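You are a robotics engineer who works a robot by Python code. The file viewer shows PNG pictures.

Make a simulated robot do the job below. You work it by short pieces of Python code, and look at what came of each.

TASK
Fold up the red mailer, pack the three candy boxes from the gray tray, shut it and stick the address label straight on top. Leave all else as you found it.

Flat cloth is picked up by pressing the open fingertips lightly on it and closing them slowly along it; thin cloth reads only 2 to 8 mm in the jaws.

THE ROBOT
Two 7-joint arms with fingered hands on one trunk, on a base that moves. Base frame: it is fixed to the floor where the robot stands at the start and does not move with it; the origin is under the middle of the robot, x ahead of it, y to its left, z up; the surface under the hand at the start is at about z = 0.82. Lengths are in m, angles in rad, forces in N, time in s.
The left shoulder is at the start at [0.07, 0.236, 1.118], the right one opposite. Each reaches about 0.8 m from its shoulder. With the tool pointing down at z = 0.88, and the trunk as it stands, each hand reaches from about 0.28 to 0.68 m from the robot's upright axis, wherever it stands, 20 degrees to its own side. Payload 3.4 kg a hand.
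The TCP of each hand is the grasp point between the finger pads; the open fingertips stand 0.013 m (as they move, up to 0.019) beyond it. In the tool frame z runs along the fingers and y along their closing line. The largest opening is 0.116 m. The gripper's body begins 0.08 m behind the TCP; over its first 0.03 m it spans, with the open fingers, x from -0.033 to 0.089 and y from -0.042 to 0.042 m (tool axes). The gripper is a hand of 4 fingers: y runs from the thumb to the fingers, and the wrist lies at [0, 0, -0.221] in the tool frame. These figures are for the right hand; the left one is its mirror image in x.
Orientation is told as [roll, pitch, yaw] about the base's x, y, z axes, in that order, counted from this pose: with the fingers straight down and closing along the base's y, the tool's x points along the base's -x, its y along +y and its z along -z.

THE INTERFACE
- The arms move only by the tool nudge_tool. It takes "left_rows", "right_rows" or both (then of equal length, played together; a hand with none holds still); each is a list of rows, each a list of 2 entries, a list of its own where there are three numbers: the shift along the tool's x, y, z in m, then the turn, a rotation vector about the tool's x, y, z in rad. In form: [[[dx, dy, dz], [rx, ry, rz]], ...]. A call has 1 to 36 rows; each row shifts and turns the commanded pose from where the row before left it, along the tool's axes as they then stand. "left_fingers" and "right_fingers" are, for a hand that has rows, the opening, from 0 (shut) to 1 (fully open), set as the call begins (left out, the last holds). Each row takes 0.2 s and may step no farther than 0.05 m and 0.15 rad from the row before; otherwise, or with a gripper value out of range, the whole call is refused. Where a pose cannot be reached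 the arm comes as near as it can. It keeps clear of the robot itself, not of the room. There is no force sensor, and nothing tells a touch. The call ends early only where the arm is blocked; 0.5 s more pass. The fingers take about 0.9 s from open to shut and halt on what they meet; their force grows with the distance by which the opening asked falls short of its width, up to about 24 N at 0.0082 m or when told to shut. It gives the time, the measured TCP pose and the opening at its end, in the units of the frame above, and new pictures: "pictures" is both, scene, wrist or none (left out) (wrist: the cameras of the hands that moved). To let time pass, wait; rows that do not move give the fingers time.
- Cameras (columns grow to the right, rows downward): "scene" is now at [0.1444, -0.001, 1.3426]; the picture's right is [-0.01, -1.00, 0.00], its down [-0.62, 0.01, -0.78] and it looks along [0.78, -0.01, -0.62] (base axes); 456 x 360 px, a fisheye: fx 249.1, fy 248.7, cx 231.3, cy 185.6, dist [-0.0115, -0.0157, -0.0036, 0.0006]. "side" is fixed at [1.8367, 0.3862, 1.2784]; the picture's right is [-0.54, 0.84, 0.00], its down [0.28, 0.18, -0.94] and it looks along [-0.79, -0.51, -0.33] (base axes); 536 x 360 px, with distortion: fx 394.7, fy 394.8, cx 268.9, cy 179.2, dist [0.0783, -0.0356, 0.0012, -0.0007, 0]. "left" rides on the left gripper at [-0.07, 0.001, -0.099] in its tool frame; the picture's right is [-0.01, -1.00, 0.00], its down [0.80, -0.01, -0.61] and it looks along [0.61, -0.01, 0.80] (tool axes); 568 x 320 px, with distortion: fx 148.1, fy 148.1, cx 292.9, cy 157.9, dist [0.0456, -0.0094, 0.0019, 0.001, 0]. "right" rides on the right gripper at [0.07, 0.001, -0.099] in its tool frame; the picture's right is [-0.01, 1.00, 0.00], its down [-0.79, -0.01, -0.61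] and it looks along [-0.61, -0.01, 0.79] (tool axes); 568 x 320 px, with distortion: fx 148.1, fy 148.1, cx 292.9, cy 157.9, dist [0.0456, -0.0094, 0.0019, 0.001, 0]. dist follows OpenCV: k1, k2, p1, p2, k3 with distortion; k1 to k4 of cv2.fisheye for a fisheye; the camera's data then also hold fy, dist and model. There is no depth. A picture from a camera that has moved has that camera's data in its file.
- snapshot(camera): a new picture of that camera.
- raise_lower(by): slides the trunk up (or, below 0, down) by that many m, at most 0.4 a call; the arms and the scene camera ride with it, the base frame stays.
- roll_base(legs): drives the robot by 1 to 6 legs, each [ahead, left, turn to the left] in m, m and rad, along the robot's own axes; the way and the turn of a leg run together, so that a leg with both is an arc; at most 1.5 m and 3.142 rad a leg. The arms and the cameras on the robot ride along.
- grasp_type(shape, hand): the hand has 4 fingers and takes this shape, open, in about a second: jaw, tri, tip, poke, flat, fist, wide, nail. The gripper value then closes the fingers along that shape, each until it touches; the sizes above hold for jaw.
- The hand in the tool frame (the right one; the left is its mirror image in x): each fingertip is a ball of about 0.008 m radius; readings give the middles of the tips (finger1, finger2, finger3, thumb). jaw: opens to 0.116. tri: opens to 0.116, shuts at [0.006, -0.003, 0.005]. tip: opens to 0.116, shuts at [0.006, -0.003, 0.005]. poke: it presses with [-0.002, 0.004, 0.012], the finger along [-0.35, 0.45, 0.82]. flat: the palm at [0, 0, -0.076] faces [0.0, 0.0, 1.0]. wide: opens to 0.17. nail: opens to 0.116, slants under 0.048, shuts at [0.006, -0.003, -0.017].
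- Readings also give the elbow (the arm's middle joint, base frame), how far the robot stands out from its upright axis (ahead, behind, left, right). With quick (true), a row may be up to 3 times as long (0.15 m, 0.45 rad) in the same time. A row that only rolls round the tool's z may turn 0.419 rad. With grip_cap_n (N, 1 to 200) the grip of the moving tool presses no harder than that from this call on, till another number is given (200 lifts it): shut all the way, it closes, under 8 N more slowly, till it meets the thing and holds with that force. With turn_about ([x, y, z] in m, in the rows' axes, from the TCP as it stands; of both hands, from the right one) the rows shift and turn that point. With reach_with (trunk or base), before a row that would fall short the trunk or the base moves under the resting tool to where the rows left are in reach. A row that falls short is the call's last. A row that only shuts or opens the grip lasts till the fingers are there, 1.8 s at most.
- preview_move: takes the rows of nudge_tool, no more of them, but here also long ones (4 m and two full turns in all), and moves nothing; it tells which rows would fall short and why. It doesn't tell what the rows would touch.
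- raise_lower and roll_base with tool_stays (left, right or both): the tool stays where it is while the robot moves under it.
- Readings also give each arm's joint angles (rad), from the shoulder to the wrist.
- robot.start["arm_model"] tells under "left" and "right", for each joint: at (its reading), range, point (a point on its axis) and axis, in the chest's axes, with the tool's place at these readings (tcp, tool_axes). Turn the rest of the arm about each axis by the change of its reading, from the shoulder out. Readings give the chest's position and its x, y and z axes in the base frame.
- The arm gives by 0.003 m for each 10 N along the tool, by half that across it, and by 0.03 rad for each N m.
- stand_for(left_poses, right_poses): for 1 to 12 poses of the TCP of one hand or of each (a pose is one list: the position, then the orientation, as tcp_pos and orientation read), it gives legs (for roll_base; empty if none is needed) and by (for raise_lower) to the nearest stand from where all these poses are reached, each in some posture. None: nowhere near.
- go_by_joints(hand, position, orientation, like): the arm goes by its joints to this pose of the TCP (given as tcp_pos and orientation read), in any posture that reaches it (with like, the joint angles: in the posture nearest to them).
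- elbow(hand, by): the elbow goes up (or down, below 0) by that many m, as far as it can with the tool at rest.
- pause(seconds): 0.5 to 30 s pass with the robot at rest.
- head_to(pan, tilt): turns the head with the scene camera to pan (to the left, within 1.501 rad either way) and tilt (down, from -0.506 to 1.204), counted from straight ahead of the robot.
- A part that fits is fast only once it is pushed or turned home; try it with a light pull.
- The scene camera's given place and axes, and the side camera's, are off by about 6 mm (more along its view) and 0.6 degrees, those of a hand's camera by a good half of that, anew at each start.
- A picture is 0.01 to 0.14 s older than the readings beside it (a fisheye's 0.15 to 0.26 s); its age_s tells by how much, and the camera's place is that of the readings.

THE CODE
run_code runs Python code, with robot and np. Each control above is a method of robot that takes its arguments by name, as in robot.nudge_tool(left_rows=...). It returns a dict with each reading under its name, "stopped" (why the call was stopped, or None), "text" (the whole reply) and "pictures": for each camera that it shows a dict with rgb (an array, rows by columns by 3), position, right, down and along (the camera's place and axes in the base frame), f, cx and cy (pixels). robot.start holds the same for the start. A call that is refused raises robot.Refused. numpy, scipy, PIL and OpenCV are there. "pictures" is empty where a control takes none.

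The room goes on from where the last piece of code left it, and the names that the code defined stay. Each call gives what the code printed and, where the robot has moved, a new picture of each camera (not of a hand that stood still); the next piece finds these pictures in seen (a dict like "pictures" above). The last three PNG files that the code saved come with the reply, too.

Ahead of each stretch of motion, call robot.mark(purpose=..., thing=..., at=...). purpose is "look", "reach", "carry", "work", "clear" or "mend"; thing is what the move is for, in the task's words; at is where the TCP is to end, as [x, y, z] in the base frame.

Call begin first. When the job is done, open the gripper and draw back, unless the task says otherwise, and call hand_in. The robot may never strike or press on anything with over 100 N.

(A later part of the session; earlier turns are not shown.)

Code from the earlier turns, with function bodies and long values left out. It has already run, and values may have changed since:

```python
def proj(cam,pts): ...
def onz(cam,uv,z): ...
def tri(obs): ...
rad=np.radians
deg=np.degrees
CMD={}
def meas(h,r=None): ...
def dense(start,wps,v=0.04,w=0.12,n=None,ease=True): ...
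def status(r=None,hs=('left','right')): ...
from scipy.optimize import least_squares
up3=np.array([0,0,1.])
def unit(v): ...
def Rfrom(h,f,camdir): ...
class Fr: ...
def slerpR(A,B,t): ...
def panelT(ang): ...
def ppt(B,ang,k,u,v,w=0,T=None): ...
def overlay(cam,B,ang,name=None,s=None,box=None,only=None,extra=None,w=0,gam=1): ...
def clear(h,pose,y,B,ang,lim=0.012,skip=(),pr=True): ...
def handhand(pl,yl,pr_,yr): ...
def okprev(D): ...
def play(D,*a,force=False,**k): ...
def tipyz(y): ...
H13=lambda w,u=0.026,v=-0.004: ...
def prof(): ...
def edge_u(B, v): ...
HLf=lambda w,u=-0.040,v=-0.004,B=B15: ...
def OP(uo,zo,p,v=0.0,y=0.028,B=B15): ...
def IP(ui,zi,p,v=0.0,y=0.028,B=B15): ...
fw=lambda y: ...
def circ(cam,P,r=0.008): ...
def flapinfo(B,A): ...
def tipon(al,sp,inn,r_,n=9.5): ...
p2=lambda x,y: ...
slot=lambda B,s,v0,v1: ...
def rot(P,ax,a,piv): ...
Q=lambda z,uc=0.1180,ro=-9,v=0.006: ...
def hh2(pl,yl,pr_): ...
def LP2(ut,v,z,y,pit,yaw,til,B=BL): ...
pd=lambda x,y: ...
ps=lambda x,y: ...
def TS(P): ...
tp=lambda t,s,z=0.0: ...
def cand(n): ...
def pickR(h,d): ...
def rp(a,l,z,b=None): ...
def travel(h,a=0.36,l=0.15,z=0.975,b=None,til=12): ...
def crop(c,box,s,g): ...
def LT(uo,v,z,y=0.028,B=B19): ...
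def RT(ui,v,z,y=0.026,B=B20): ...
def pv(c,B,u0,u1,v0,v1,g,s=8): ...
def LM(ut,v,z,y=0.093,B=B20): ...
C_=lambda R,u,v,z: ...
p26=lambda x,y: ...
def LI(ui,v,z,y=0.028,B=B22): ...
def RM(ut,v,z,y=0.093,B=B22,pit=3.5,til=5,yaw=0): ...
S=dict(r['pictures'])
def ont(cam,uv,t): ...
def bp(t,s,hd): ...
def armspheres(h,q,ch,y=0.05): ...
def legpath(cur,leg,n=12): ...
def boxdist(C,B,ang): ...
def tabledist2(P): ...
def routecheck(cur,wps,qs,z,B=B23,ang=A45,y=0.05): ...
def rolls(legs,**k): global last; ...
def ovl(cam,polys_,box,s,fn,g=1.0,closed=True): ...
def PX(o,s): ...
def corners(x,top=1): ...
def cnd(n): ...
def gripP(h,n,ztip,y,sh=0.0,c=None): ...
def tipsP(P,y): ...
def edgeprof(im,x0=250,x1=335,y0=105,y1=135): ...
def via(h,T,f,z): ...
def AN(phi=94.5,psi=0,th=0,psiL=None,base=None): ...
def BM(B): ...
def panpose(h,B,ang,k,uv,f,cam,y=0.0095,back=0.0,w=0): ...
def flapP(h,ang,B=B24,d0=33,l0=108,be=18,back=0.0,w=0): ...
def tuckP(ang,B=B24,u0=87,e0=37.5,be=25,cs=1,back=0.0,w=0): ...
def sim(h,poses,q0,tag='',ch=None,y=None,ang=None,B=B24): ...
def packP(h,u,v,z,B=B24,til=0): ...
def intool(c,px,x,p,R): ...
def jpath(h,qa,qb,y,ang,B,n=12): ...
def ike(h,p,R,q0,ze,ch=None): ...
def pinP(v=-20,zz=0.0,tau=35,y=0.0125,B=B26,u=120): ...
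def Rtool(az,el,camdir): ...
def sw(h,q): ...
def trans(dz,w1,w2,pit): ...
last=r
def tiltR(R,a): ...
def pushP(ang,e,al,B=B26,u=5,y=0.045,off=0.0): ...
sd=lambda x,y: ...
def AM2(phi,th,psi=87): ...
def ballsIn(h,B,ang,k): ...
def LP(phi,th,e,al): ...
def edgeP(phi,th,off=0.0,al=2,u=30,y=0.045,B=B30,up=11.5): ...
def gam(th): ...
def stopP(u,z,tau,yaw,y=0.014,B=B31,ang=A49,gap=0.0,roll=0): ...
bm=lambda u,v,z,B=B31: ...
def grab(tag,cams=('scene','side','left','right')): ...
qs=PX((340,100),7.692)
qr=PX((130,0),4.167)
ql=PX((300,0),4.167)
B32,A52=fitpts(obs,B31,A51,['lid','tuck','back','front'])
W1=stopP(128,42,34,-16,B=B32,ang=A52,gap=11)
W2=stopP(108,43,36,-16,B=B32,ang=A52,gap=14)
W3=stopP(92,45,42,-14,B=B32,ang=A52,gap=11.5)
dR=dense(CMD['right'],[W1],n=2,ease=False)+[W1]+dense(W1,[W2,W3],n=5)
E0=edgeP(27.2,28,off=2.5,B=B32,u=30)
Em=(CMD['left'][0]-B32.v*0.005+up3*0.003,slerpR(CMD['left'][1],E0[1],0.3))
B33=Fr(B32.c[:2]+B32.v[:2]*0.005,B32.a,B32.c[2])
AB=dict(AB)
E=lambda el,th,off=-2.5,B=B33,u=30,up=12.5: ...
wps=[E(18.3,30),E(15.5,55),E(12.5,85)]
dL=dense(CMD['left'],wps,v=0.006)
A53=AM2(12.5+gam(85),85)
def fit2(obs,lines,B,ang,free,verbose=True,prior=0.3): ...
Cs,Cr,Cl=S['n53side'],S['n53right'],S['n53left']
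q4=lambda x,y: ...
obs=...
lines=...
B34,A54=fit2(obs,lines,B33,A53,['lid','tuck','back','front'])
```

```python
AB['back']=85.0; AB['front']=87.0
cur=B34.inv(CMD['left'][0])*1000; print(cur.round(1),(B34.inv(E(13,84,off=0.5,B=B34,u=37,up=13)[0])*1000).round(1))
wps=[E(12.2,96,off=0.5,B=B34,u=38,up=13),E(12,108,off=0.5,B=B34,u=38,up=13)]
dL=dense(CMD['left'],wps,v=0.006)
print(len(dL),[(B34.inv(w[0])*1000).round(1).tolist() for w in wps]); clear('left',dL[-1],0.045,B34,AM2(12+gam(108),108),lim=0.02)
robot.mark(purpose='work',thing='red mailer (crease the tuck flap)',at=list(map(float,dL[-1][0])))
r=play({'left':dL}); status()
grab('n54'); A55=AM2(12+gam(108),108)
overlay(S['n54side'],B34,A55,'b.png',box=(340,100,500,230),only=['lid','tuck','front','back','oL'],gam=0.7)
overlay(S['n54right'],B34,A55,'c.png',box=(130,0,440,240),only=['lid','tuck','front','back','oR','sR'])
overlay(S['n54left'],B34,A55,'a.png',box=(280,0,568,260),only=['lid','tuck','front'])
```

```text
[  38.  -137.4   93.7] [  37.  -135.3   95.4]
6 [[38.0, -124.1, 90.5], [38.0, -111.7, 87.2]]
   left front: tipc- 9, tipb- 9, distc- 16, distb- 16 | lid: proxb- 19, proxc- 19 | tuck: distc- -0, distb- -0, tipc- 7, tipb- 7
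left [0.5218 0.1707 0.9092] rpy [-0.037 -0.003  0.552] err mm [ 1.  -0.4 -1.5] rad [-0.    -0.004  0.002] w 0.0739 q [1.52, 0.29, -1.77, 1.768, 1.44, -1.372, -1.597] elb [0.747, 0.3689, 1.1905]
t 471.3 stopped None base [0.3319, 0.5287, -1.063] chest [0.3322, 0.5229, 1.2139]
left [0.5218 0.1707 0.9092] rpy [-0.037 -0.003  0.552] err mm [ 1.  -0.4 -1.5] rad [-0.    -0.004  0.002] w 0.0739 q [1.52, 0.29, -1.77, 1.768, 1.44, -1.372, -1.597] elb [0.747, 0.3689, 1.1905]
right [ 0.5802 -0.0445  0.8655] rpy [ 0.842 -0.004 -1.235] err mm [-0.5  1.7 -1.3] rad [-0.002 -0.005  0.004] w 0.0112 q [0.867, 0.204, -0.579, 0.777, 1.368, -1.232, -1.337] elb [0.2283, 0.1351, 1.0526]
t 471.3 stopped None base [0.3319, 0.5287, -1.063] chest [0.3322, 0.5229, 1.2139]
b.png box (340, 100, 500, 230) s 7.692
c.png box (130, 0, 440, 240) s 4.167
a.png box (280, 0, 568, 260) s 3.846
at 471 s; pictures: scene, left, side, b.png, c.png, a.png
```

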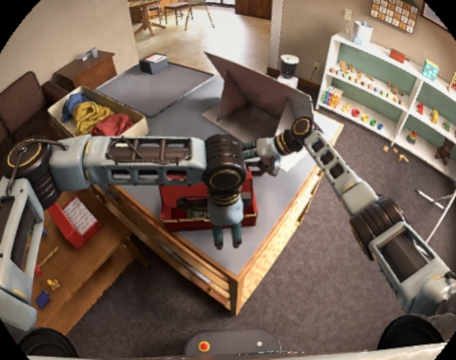

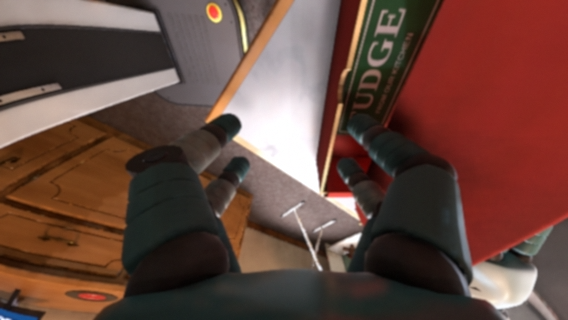

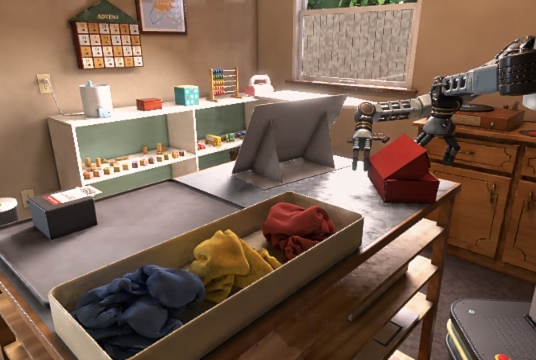

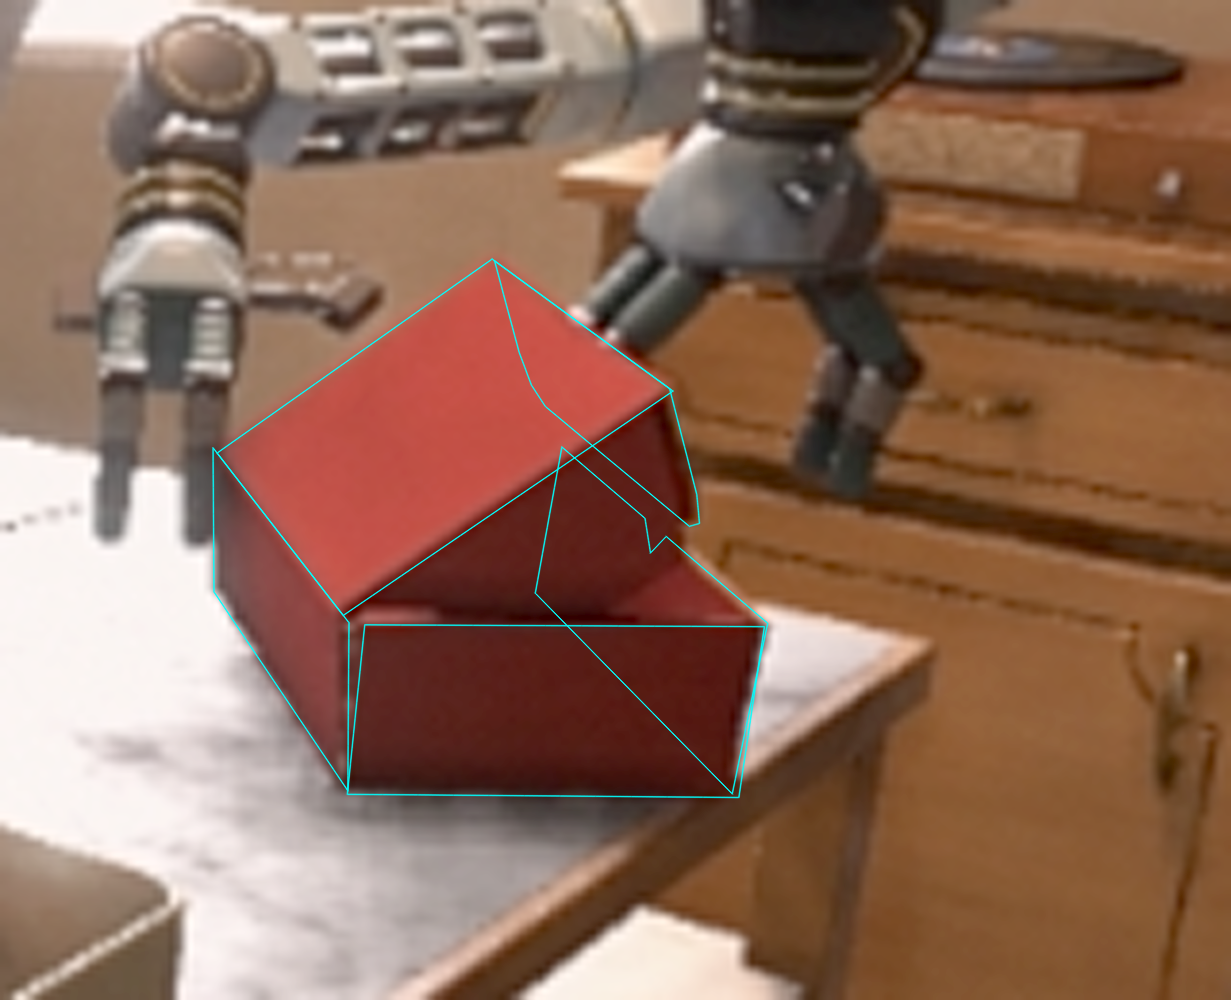

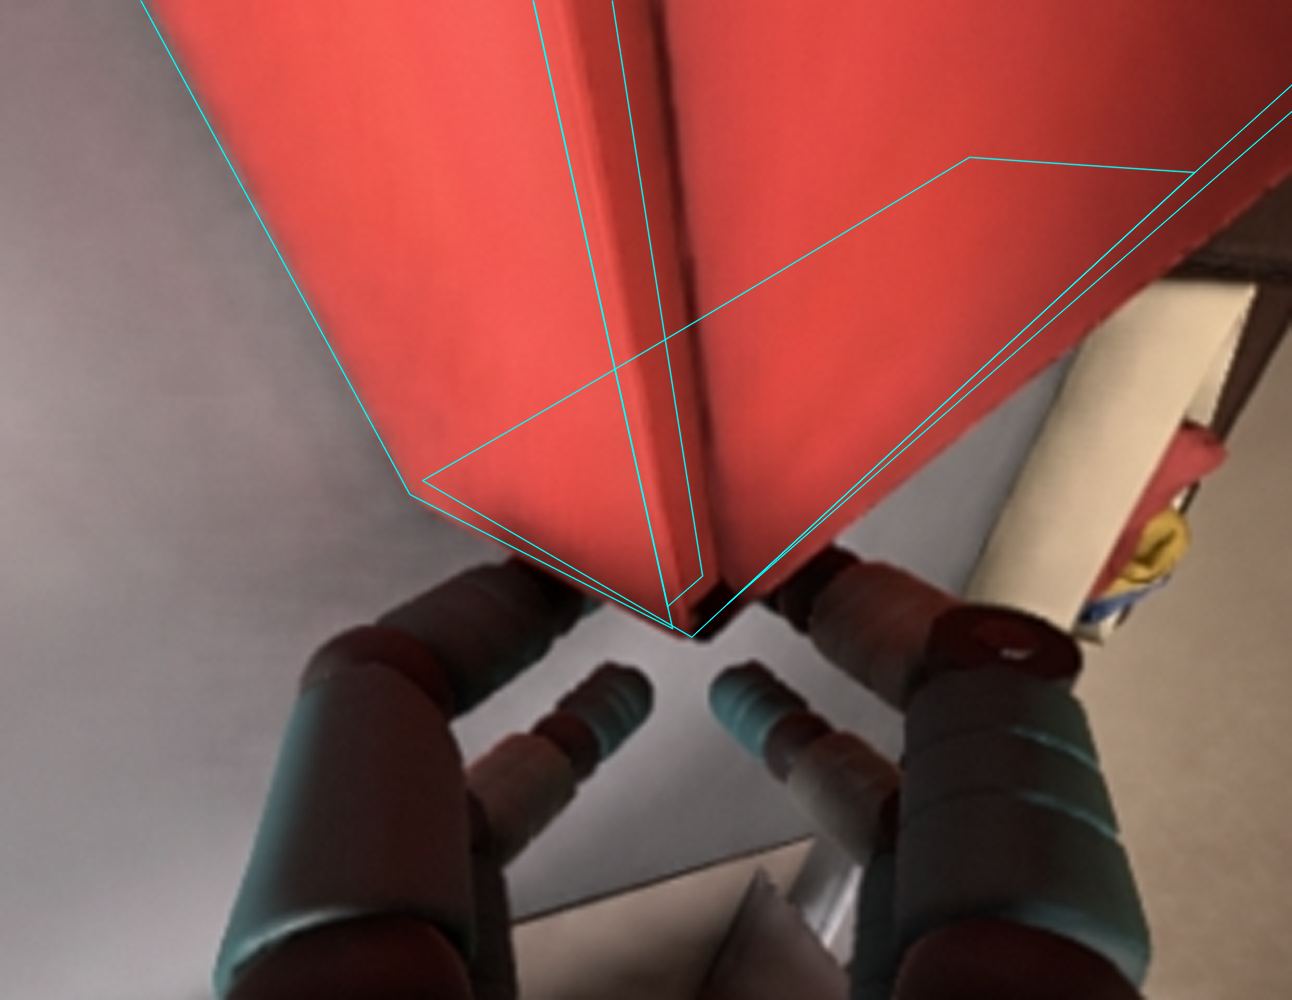

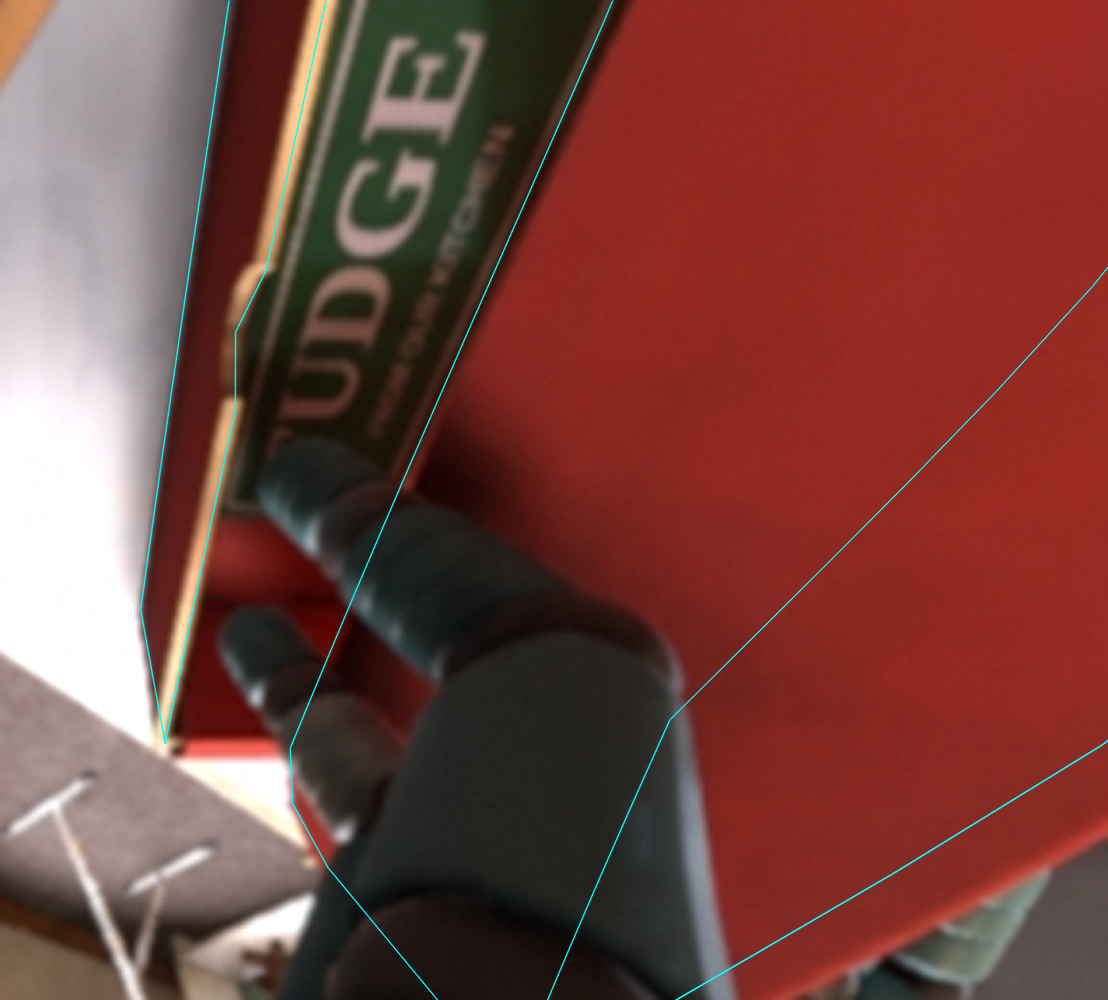

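```python
ql2=PX((280,0),3.846)
for a,b in [((552,65),(484,33)),((460,68),(390,35))]:
    try:
        P=tri([(S['n53left'],ql(*a)),(S['n54left'],ql2(*b))])
    except Exception as e:
        P=tri(S['n53left'],ql(*a),S['n54left'],ql2(*b))
    P=P[0] if isinstance(P,tuple) else P
    print((B34.inv(P)*1000).round(1))
for zz in (25,35,45):
    print(zz,[(B34.inv(onz(S['n54left'],ql2(*p),0.8235+zz/1000))*1000).round(0).tolist() for p in [(358,0),(232,503),(222,517),(575,62)]])
Cs,Cr,Cl=S['n54side'],S['n54right'],S['n54left']
obs=[(Cs,'oL',(-119.1,72.5,-1.5),q4(340,784)),(Cs,'oL',(-119.1,-72.5,-1.5),q4(735,787)),(Cs,'back',(115.6,71.4,-1.5),q4(214,587)),
(Cs,'back',(115.6,139.6,-1.5),q4(214,447)),(Cs,'front',(-115.6,-140,-1.5),q4(762,616)),(Cs,'lid',(-107.4,279.8,-1.5),q4(665,385)),(Cs,'lid',(107.4,279.8,-1.5),q4(490,256)),
(Cr,'oR',(119.1,72.5,-1.5),qr(405,495)),(Cr,'back',(115.6,139.6,-1.5),qr(695,642)),
(Cl,'front',(-12,-140,0),ql2(266,266)),(Cl,'front',(12,-140,0),ql2(233,400)),(Cl,'front',(115.6,-140,0),ql2(164,748)),(Cl,'front',(115.6,-71.4,-1.5),ql2(141,612))]
lines=[(Cl,'tuck',(-84,343,-1.5),(84,343,-1.5),ql2(630,0)),(Cl,'tuck',(-84,343,-1.5),(84,343,-1.5),ql2(430,455)),(Cl,'lid',(-107,279.8,-1.5),(107,279.8,-1.5),ql2(1105,830)),(Cl,'lid',(-107,279.8,-1.5),(107,279.8,-1.5),ql2(790,995)),
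(Cl,'front',(-115,-140,0),(115,-140,0),ql2(320,0))]
B35,A56=fit2(obs,lines,B34,A55,['lid','tuck','back','front'])
print(ballsIn('left',B35,A56,'tuck').tolist()); clear('left',meas('left'),0.045,B35,A56)
print('wall top inner',(B35.inv(ppt(B35,A56,'front',38,-140,1.5))*1000).round(1),'edge',(B35.inv(ppt(B35,A56,'tuck',38,343,-1.5))*1000).round(1),'hinge',(B35.inv(ppt(B35,A56,'lid',38,139.6,0))*1000).round(1))
```

```text
[-47.1 -19.4  11.2]
[-45.5 -42.8  18.9]
25 [[[-50.0, -53.0, 25.0]], [[54.0, -54.0, 25.0]], [[59.0, -56.0, 25.0]], [[-42.0, -7.0, 25.0]]]
35 [[[-49.0, -58.0, 35.0]], [[49.0, -58.0, 35.0]], [[54.0, -60.0, 35.0]], [[-41.0, -14.0, 35.0]]]
45 [[[-47.0, -62.0, 45.0]], [[44.0, -62.0, 45.0]], [[48.0, -64.0, 45.0]], [[-40.0, -21.0, 45.0]]]
c [0.6123 0.0957 0.8235] a -148.58 {'lid': 55.1, 'tuck': 108.7, 'back': 85.3, 'front': 86.4} phi 39.6 res [[0.5, 1.0], [0.2, 1.1], [-0.9, 0.1], [-0.9, -0.4], [1.0, 0.5], [-0.2, -0.9], [-0.8, -1.1], [0.2, 0.5], [-0.1, -0.4], [-0.5, -0.3], [0.1, 1.5], [-0.2, -1.7], [-1.0, -1.2]] [ 0.6 -0.9 -0.3  0.1  0.7] shift [-0.7  0.3  0. ] -0.1
[[20.0, 396.1, -89.5], [57.0, 395.9, -89.3], [57.2, 361.4, -6.2], [19.3, 360.4, -6.6]]
   left front: tipb- 9, tipc- 9 | tuck: distb- -1, distc- -0, proxb- 8, proxc- 8
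wall top inner [ 38.  -74.2  67.1] edge [ 38.  -54.9  97.4] hinge [38.  77.  66.5]
at 471 s; pictures: none, as the robot has not moved
```

```python
AB['back']=85.2; AB['front']=86.6
qL=np.array(last['left_joint angles'])
def rearP(v,z,al,u=42,y=0.045,B=B35):
    a=rad(al); f=-up3*np.cos(a)+B.v*np.sin(a); fr=-B.v*np.cos(a)-up3*np.sin(a)
    return (B.p(u/1000,v/1000,z/1000)+fr*y-f*tipyz(y),Rfrom('left',f,-B.u))
Ar=AM2(31,59)
H0=pushP(Ar,47,17,B=B35,u=42,off=13)
wps=[E(13.5,80,off=0.5,B=B35,u=39,up=14),E(14.5,52,off=5,B=B35,u=40,up=13),rearP(-121,132,5),rearP(-75,163,11),H0]
dL=dense(CMD['left'],wps[:2],v=0.012)+dense(wps[1],wps[2:],v=0.024)
print(len(dL))
for P in dL[5:]: print((B35.inv(P[0])*1000).round(0),end=' '); clear('left',P,0.045,B35,AM2(33,56),lim=0.016)
sim('left',dL,qL,B=B35); print(min(handhand(P,0.045,CMD['right'],0.014) for P in dL))
for ph,th,e in [(32,104,40),(18,104,38)]:
    P=pushP(AM2(ph,th),e,15,B=B35,u=42); clear('left',P,0.045,B35,AM2(ph,th),lim=0.016); sim('left',[P],qL,B=B35); print(handhand(P,0.045,CMD['right'],0.014))
print(okprev({'left':dL}))
```

```text
14
[  40. -164.  107.]    left tuck: distb- 7, distc- 7, tipc- 15, tipb- 15
[  41. -166.  119.]    left tuck: distb- 11, distc- 11, tipc- 12, tipb- 12
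[  42. -165.  137.]    left 
[  42. -150.  150.]    left 
[  42. -126.  159.]    left 
[  42. -106.  159.]    left 
[ 42. -86. 159.]    left lid: tipb- 12, tipc- 12 | tuck: tipb- 12, tipc- 12
[ 42. -64. 156.]    left tuck: tipc+ 13, tipb+ 13
[ 42. -53. 154.]    left tuck: tipb+ 6, tipc+ 6, distc+ 13, distb+ 13
 left q [ 1.67  0.29 -1.73  1.78  1.34 -1.41 -1.58] maxstep 0.05 worst 0.0000 elb [-0.26 -0.16  0.41] wr [ 0.04 -0.12  0.37] card 0.260
(0.087, 'tipb-', 'cam')
   left lid: tipb- 15, tipc- 15 | tuck: tipc+ -0, tipb+ -0, distc+ 5, distb+ 5
 left q [ 1.61  0.25 -1.76  1.61  1.34 -1.34 -1.7 ] maxstep 0.16 worst 0.0000 elb [-0.25 -0.16  0.39] wr [ 0.04 -0.08  0.34] card 0.239
(0.058, 'tipb-', 'proxc+')
   left front: tipb+ -0, tipc+ -0, distc+ 3, distb+ 3 | lid: tipb- 0, tipc- 0, distc- 7, distb- 7 | tuck: tipc+ -0, tipb+ -0, distb+ 4, distc+ 4
 left q [ 1.56  0.24 -1.81  1.6   1.28 -1.29 -1.67] maxstep 0.17 worst 0.0000 elb [-0.24 -0.16  0.38] wr [ 0.04 -0.08  0.3 ] card 0.231
(0.057, 'distb-', 'distc+')
True
at 471 s; pictures: scene, side
```

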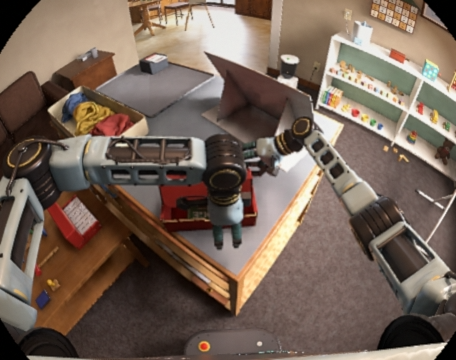

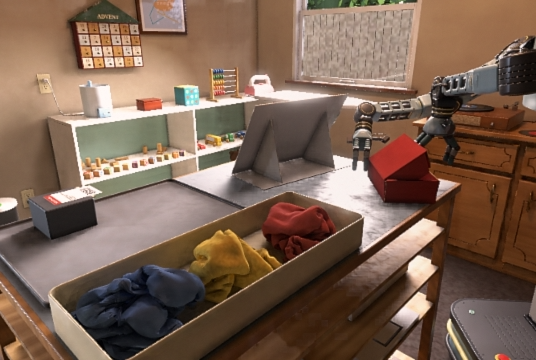

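```python
H0=pushP(Ar,47,20,B=B35,u=42,off=15)
wps=[E(13.5,80,off=0.5,B=B35,u=39,up=14),E(14.5,52,off=6,B=B35,u=40,up=13),rearP(-124,136,5),rearP(-78,169,12),H0]
dL=dense(CMD['left'],wps[:2],v=0.012)+dense(wps[1],wps[2:],v=0.024)
robot.mark(purpose='reach',thing='red mailer (tuck flap face)',at=list(map(float,dL[-1][0])))
r=play({'left':dL}); status()
grab('n55')
overlay(S['n55side'],B35,Ar,'b.png',box=(340,100,500,230),only=['lid','tuck','front','back','oL'],gam=0.7)
overlay(S['n55left'],B35,Ar,'a.png',box=(150,0,568,320),only=['lid','tuck','front'])
```

```text
left [0.547  0.1211 0.9806] rpy [-0.348  0.002  0.553] err mm [-0.6 -0.  -1. ] rad [-0.     0.002  0.005] w 0.0739 q [1.663, 0.297, -1.738, 1.836, 1.267, -1.421, -1.513] elb [0.7476, 0.3704, 1.2305]
t 474.7 stopped None base [0.3319, 0.5287, -1.063] chest [0.3326, 0.5239, 1.2167]
left [0.547  0.1211 0.9806] rpy [-0.348  0.002  0.553] err mm [-0.6 -0.  -1. ] rad [-0.     0.002  0.005] w 0.0739 q [1.663, 0.297, -1.738, 1.836, 1.267, -1.421, -1.513] elb [0.7476, 0.3704, 1.2305]
right [ 0.5802 -0.0448  0.8656] rpy [ 8.42e-01 -1.00e-03 -1.24e+00] err mm [-0.5  1.4 -1.2] rad [ 0.    -0.004 -0.001] w 0.0123 q [0.867, 0.201, -0.579, 0.768, 1.368, -1.227, -1.342] elb [0.2325, 0.1375, 1.055]
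t 474.7 stopped None base [0.3319, 0.5287, -1.063] chest [0.3326, 0.5239, 1.2167]
b.png box (340, 100, 500, 230) s 7.692
a.png box (150, 0, 568, 320) s 3.125
at 475 s; pictures: scene, left, side, b.png, a.png
```

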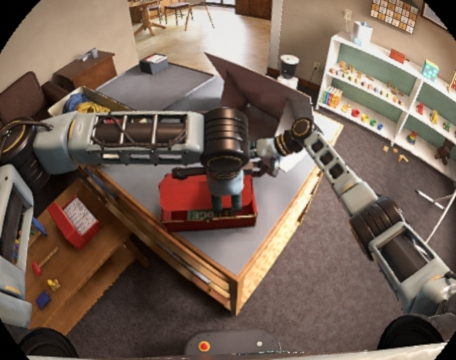

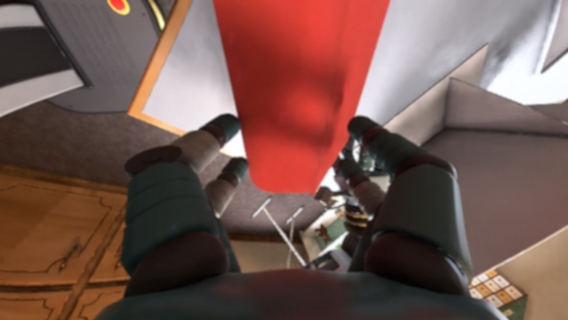

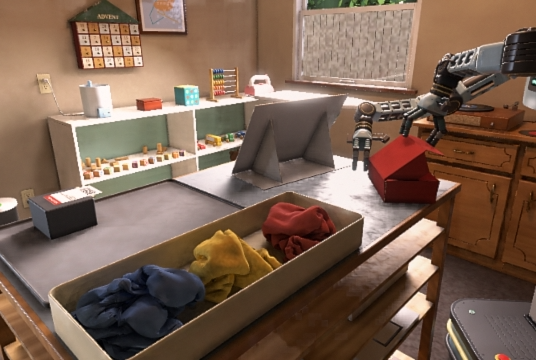

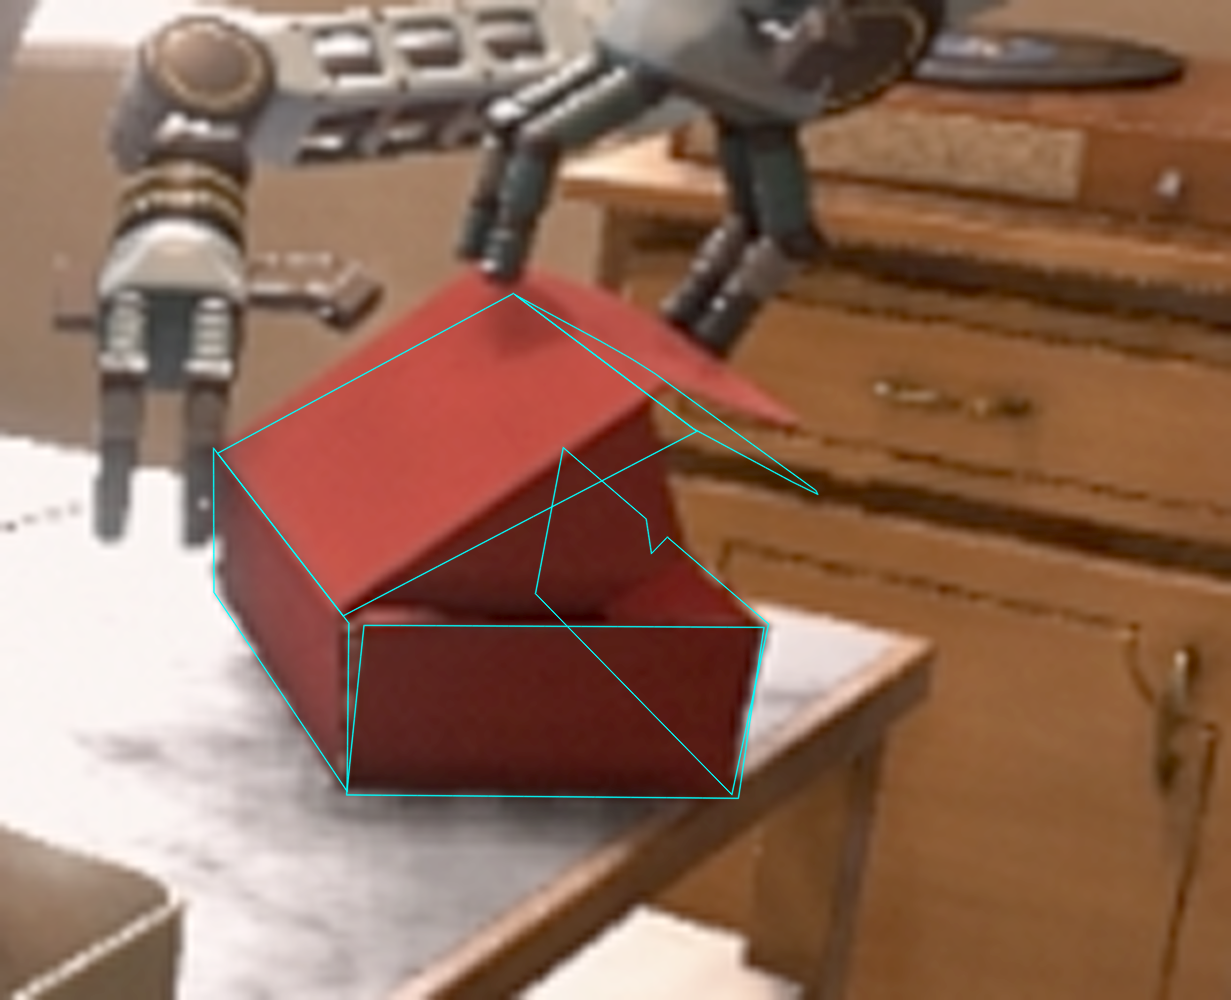

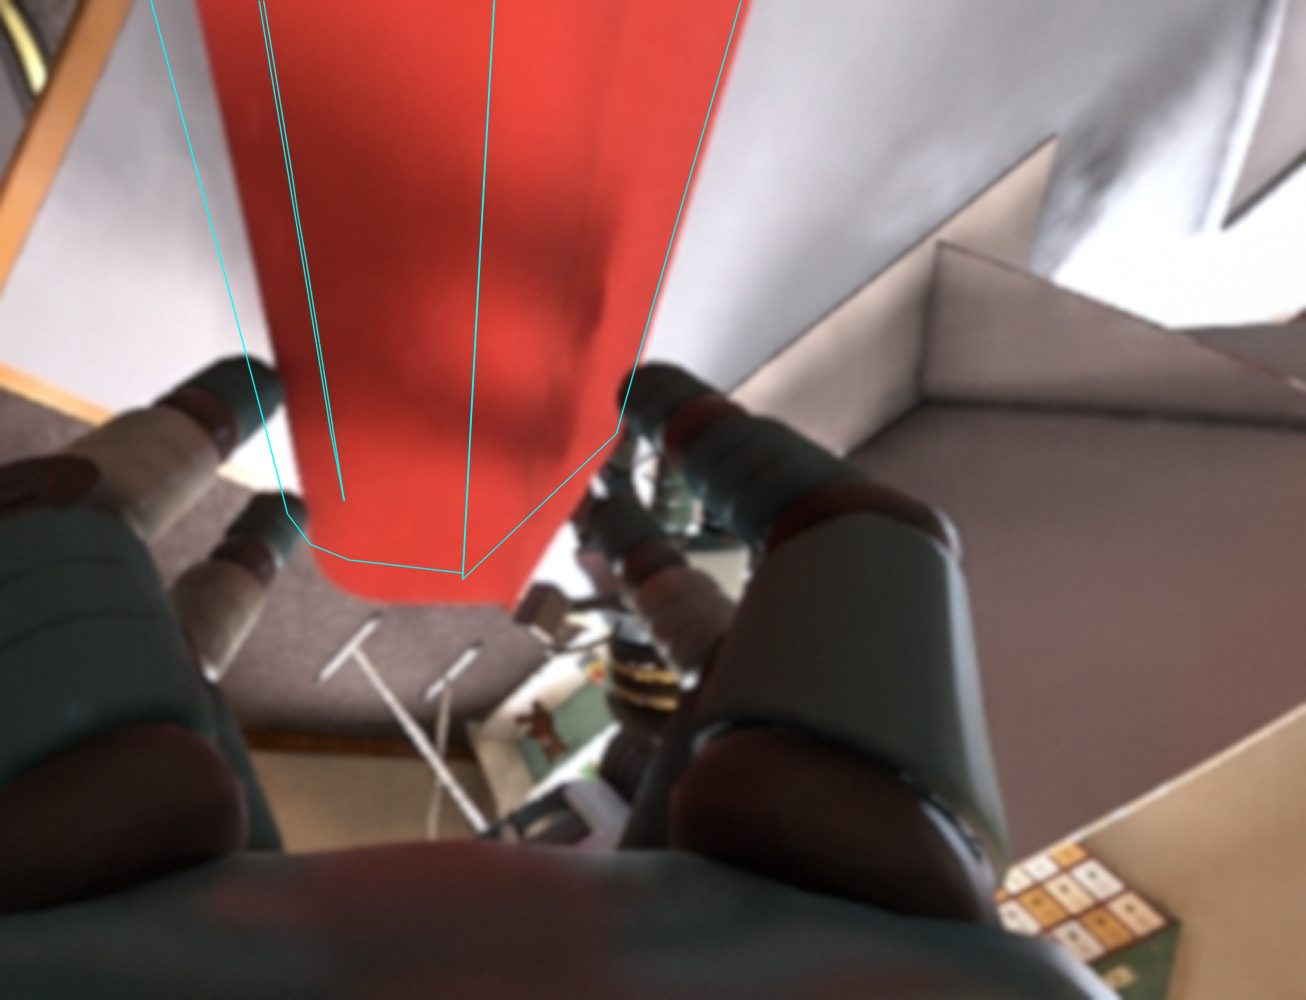

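```python
ql3=PX((150,0),3.125)
Cs,Cl=S['n55side'],S['n55left']
obs=[(Cs,'oL',(-119.1,72.5,-1.5),q4(340,784)),(Cs,'oL',(-119.1,-72.5,-1.5),q4(735,787)),(Cs,'back',(115.6,71.4,-1.5),q4(220,587)),
(Cs,'back',(115.6,139.6,-1.5),q4(218,447)),(Cs,'front',(-115.6,-140,-1.5),q4(762,616)),(Cs,'lid',(-107.4,279.8,-1.5),q4(662,384)),
(Cs,'tuck',(-94,340,0),q4(800,421)),
(Cl,'lid',(107.4,279.8,-1.5),ql3(515,608))]
lines=[(Cl,'tuck',(-84,343,-1.5),(84,343,-1.5),ql3(199,0)),(Cl,'tuck',(-84,343,-1.5),(84,343,-1.5),ql3(270,340)),(Cl,'tuck',(-84,343,-1.5),(84,343,-1.5),ql3(298,480)),
(Cl,'lid',(-107,279.8,-1.5),(107,279.8,-1.5),ql3(628,0)),(Cl,'lid',(-107,279.8,-1.5),(107,279.8,-1.5),ql3(585,340)),(Cl,'back',(-115,139.6,-1.5),(115,139.6,-1.5),ql3(756,0)),(Cl,'back',(-115,139.6,-1.5),(115,139.6,-1.5),ql3(655,320))]
B36,A57=fit2(obs,lines,B35,AM2(40,55),['lid','tuck'])
overlay(Cs,B36,A57,'b.png',box=(370,110,470,200),only=['lid','tuck','front','back','oL','dL'],gam=0.7)
overlay(Cl,B36,A57,'a.png',box=(190,0,420,220),only=['lid','tuck'])
print(ballsIn('left',B36,A57,'tuck').tolist()); clear('left',meas('left'),0.045,B36,A57)
overlay(S['n55right'],B36,A57,'c.png',box=(130,0,500,240),only=['lid','tuck','front','back','oR','sR','dR'])
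```

```text
c [0.6131 0.0947 0.8235] a -149.34 {'lid': 54.9, 'tuck': 54.0} phi 39.9 res [[-0.5, 0.9], [-0.7, 1.2], [-1.7, 0.1], [-1.5, -0.5], [0.1, 0.6], [-0.9, -0.9], [0.4, -1.4], [0.9, -0.2]] [ 0.1  0.6  0.9  2.3 -5.3 -2.1 -1.1] shift [-0.2  1.3  0. ] -0.8
b.png box (370, 110, 470, 200) s 11.111
a.png box (190, 0, 420, 220) s 4.545
[[25.9, 349.8, 1.1], [63.2, 349.3, 2.1], [61.4, 259.8, -7.4], [24.5, 259.9, -7.0]]
   left lid: tipc- 11, tipb- 11 | tuck: tipb+ -3, tipc+ -3, distb+ -1, distc+ 0
c.png box (130, 0, 500, 240) s 4.054
at 475 s; pictures: b.png, a.png, c.png
```

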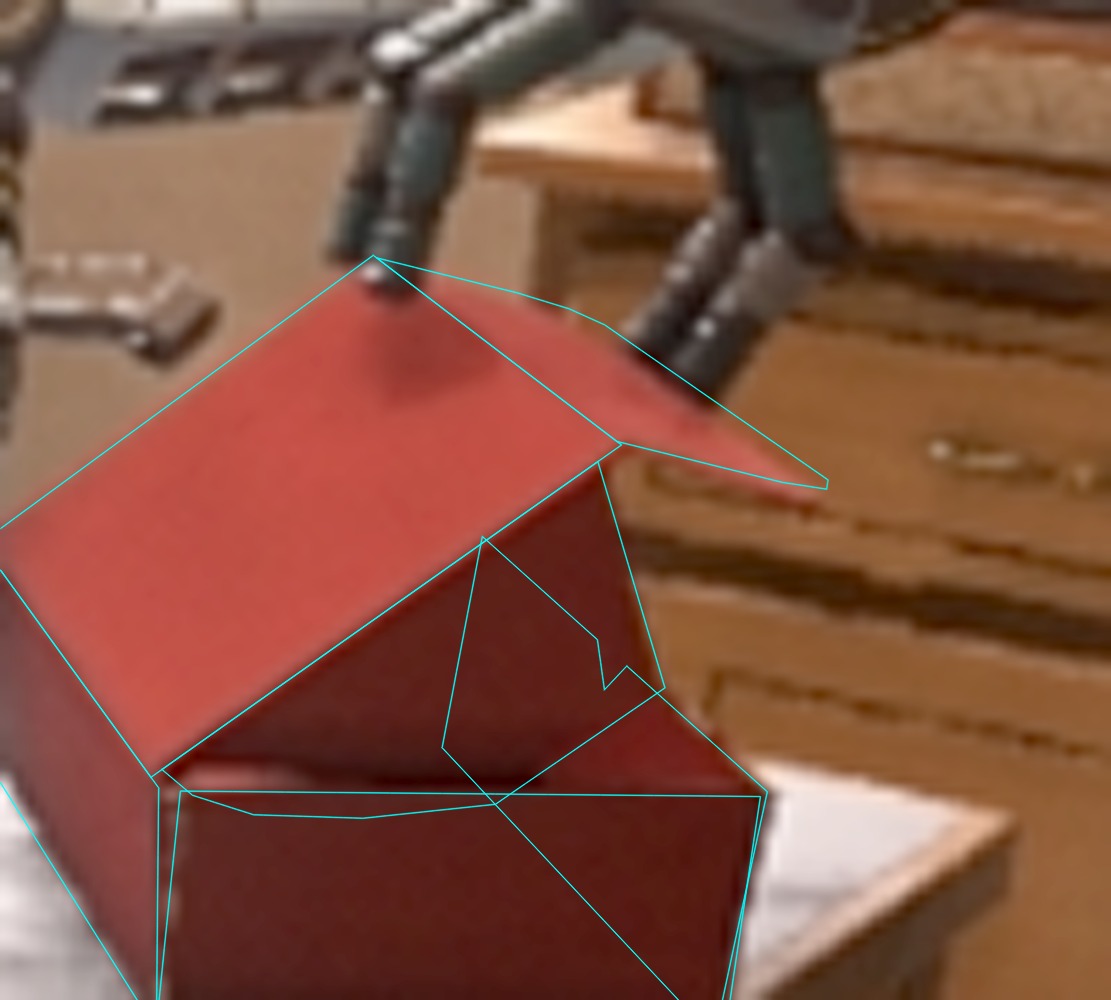

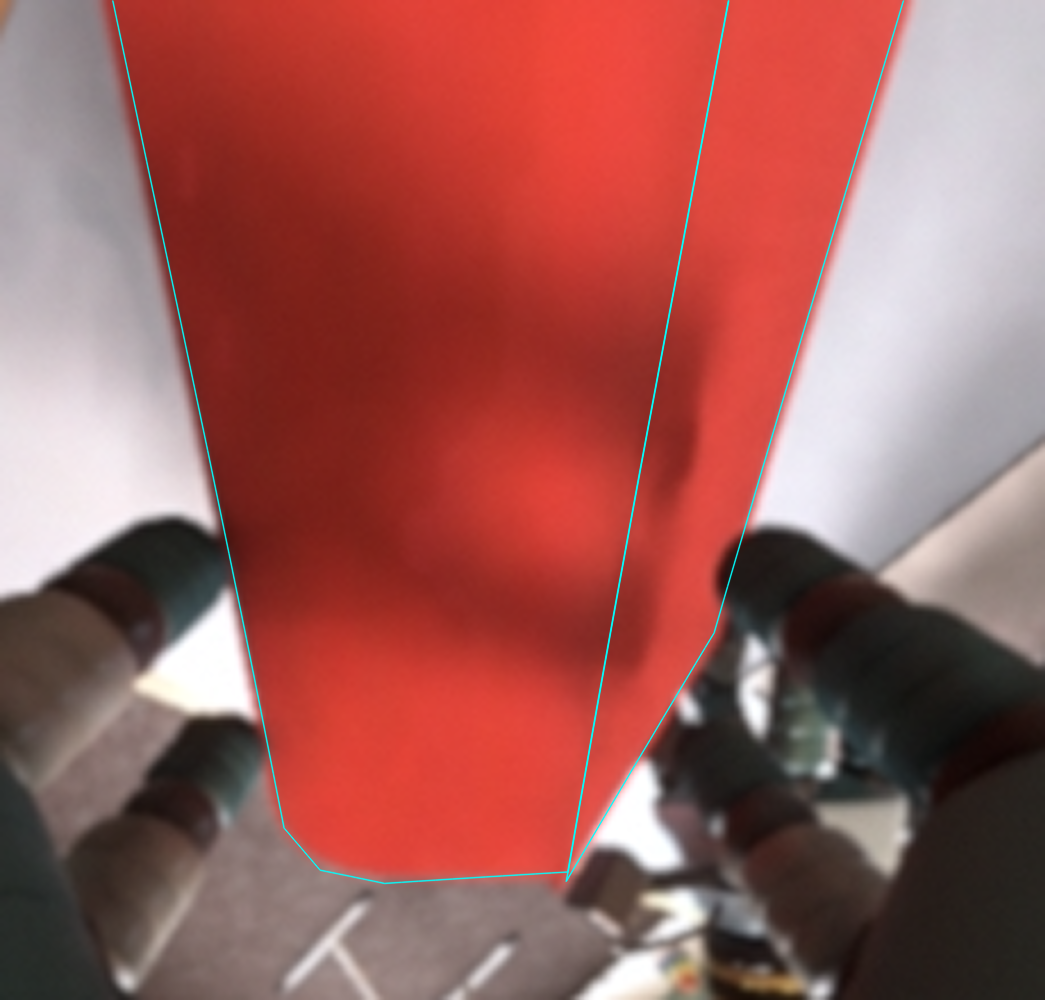

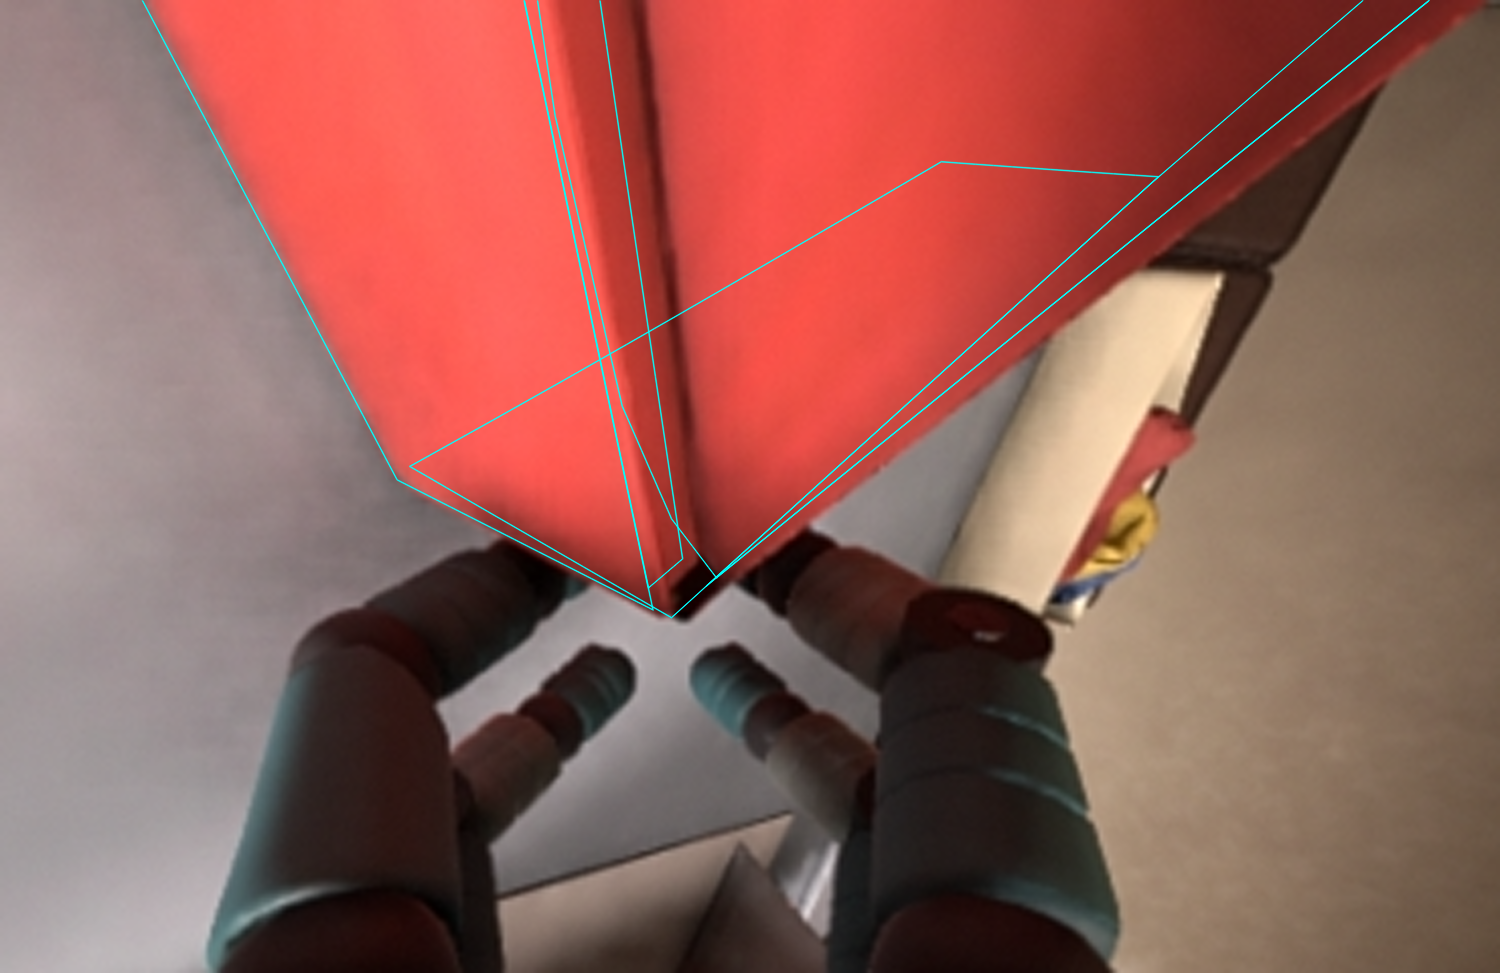

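```python
B36=Fr((B35.c[:2]+B36.c[:2])/2,B35.a+rad(-0.3),B35.c[2])
def frontP(v,z,al,u=43,y=0.045,B=B36):
    a=rad(al); f=-up3*np.cos(a)+B.v*np.sin(a); fr=-B.v*np.cos(a)-up3*np.sin(a)
    return (B.p(u/1000,v/1000,z/1000)-fr*y-f*tipyz(y),Rfrom('left',f,-B.u))
def ballAt(phi,th,dep=23,off=0,B=B36):
    e=B.inv(ppt(B,AM2(phi,th),'tuck',43,342.6,-1.5))*1000
    return e[1]-(8+off)*np.cos(rad(dep)),e[2]+(8+off)*np.sin(rad(dep))
pl,Rl=meas('left'); T=(B36.inv(np.array([pl+Rl@np.array(x) for x in last['left_fingertips']]))*1000).round(1); print(T.tolist())
print('cmd front ball',(B36.inv(CMD['left'][0]+CMD['left'][1]@np.array([0,0.045,0.005]))*1000).round(1))
for ph,th,al in [(39.5,55,20),(37,65,20),(35.5,80,21),(34.5,92,22),(34,104,23)]:
    v,z=ballAt(ph,th); P=frontP(v,z,al); e=(B36.inv(ppt(B36,AM2(ph,th),'tuck',43,343,0))*1000).round(1)
    print(ph,th,'ball',round(v,1),round(z,1),'edge',e[1:],end=' '); clear('left',P,0.045,B36,AM2(ph,th),lim=0.02)
```

```text
[[25.0, -97.7, 138.2], [62.3, -97.2, 137.4], [61.2, -12.8, 168.4], [24.3, -12.5, 168.0]]
cmd front ball [ 42.6 -96.4 138.1]
39.5 55 ball -99.4 143.4 edge [-92.  138.7]    left lid: tipb- 15, tipc- 15 | tuck: tipc+ -1, tipb+ -1, distc+ 6, distb+ 6
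37 65 ball -98.4 125.8 edge [-90.7 121.2]    left lid: tipb- 8, tipc- 8, distb- 13, distc- 13 | tuck: tipb+ -0, tipc+ -0, distb+ 6, distc+ 6
35.5 80 ball -90.2 108.1 edge [-82.1 103.6]    left lid: tipb- 2, tipc- 2, distc- 7, distb- 7 | tuck: tipb+ -0, tipc+ -0, distb+ 6, distc+ 6
34.5 92 ball -80.8 96.8 edge [-72.4  92.6]    left lid: tipb- 1, tipc- 1, distc- 6, distb- 6 | tuck: tipb+ -0, tipc+ -0, distb+ 6, distc+ 6
34 104 ball -69.4 89.5 edge [-60.7  85.5]    left front: tipb+ 14, tipc+ 14, distc+ 19, distb+ 19 | lid: tipb- 3, tipc- 3, distc- 8, distb- 8 | tuck: tipc+ -0, tipb+ -0, distc+ 6, distb+ 6
at 475 s; pictures: none, as the robot has not moved
```

```python
from scipy.optimize import brentq, fsolve
def rearGap(v,z,al,phi,B=B36):
    P=frontP(v,z,al,B=B); b=P[0]+P[1]@np.array([0,-0.045,0.005]); T=panelT(AM2(phi,90))['lid']; return -((B.inv(b)-T[1])@T[0])[2]*1000-9.5
def alFor(v,z,phi,gap=0,B=B36): return brentq(lambda a:rearGap(v,z,a,phi,B)-gap,-15,45)
s0=fsolve(lambda x:np.array(ballAt(x[0],x[1],dep=18))-np.array([-97.3,137.8]),[39,56]); print(s0)
W=[]
for ph,th,dep,gap in [(s0[0],s0[1],18,0.5),(37,66,21,1),(35.8,80,23,1),(35,92,23,1),(34.5,104,23,1)]:
    v,z=ballAt(ph,th,dep); al=alFor(v,z,ph,gap); print(round(ph,1),round(th,1),round(v,1),round(z,1),round(al,1)); W.append(frontP(v,z,al))
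dL=dense(CMD['left'],W,v=0.0075,w=0.06); print(len(dL),okprev({'left':dL}))
sim('left',dL,np.array(last['left_joint angles']),B=B36); print(min(handhand(P,0.045,CMD['right'],0.014) for P in dL))
```

```text
[39.87280208 60.78372017]
39.9 60.8 -97.3 137.8 8.3
37 66 -98.0 124.6 13.5
35.8 80 -90.0 108.9 19.3
35 92 -80.6 98.2 21.4
34.5 104 -69.2 90.7 20.1
12 True
 left q [ 1.58  0.26 -1.8   1.69  1.19 -1.33 -1.59] maxstep 0.07 worst 0.0000 elb [-0.25 -0.16  0.39] wr [ 0.04 -0.1   0.32] card 0.240
(0.062, 'tipb-', 'proxc+')
at 475 s; pictures: scene, side
```

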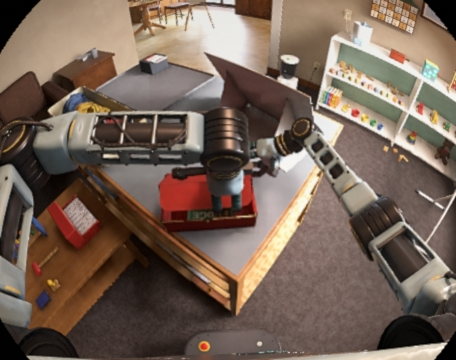

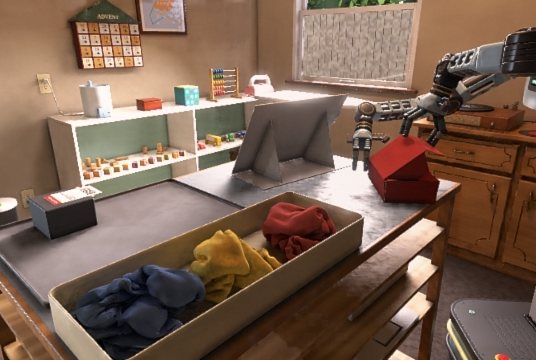

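```python
W=[]
for ph,th,dep,gap in [(39,62.5,20,2),(37,68,22,1),(35.8,82,23,1)]:
    v,z=ballAt(ph,th,dep); al=alFor(v,z,ph,gap); print(round(ph,1),round(th,1),round(v,1),round(z,1),round(al,1)); W.append(frontP(v,z,al))
dL=dense(CMD['left'],W,v=0.0075,w=0.07); print(len(dL))
robot.mark(purpose='work',thing='red mailer (fold the tuck flap in)',at=list(map(float,dL[-1][0])))
r=play({'left':dL}); status()
grab('n56'); Aq=AM2(35.8,82)
overlay(S['n56side'],B36,Aq,'b.png',box=(360,110,470,210),only=['lid','tuck','front','back','oL'],gam=0.7)
overlay(S['n56left'],B36,Aq,'a.png',box=(170,0,420,220),only=['lid','tuck','front'])
```

```text
39 62.5 -97.6 133.8 11.2
37 68 -96.9 122.8 14.3
35.8 82 -88.5 107.3 19.8
7
left [0.5508 0.1128 0.9501] rpy [-0.346  0.     0.541] err mm [-0.3 -1.2 -0.7] rad [-0.    -0.    -0.002] w 0.0746 q [1.609, 0.281, -1.778, 1.789, 1.206, -1.372, -1.529] elb [0.7459, 0.3668, 1.2134]
t 476.9 stopped None base [0.3319, 0.5287, -1.063] chest [0.3326, 0.5237, 1.2167]
left [0.5508 0.1128 0.9501] rpy [-0.346  0.     0.541] err mm [-0.3 -1.2 -0.7] rad [-0.    -0.    -0.002] w 0.0746 q [1.609, 0.281, -1.778, 1.789, 1.206, -1.372, -1.529] elb [0.7459, 0.3668, 1.2134]
right [ 0.5803 -0.045   0.8655] rpy [ 8.420e-01 -1.000e-03 -1.238e+00] err mm [-0.4  1.2 -1.3] rad [ 0.    -0.004  0.001] w 0.0114 q [0.869, 0.201, -0.579, 0.768, 1.368, -1.227, -1.342] elb [0.2325, 0.1375, 1.055]
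t 476.9 stopped None base [0.3319, 0.5287, -1.063] chest [0.3326, 0.5237, 1.2167]
b.png box (360, 110, 470, 210) s 10.0
a.png box (170, 0, 420, 220) s 4.545
at 477 s; pictures: scene, left, side, b.png, a.png
```

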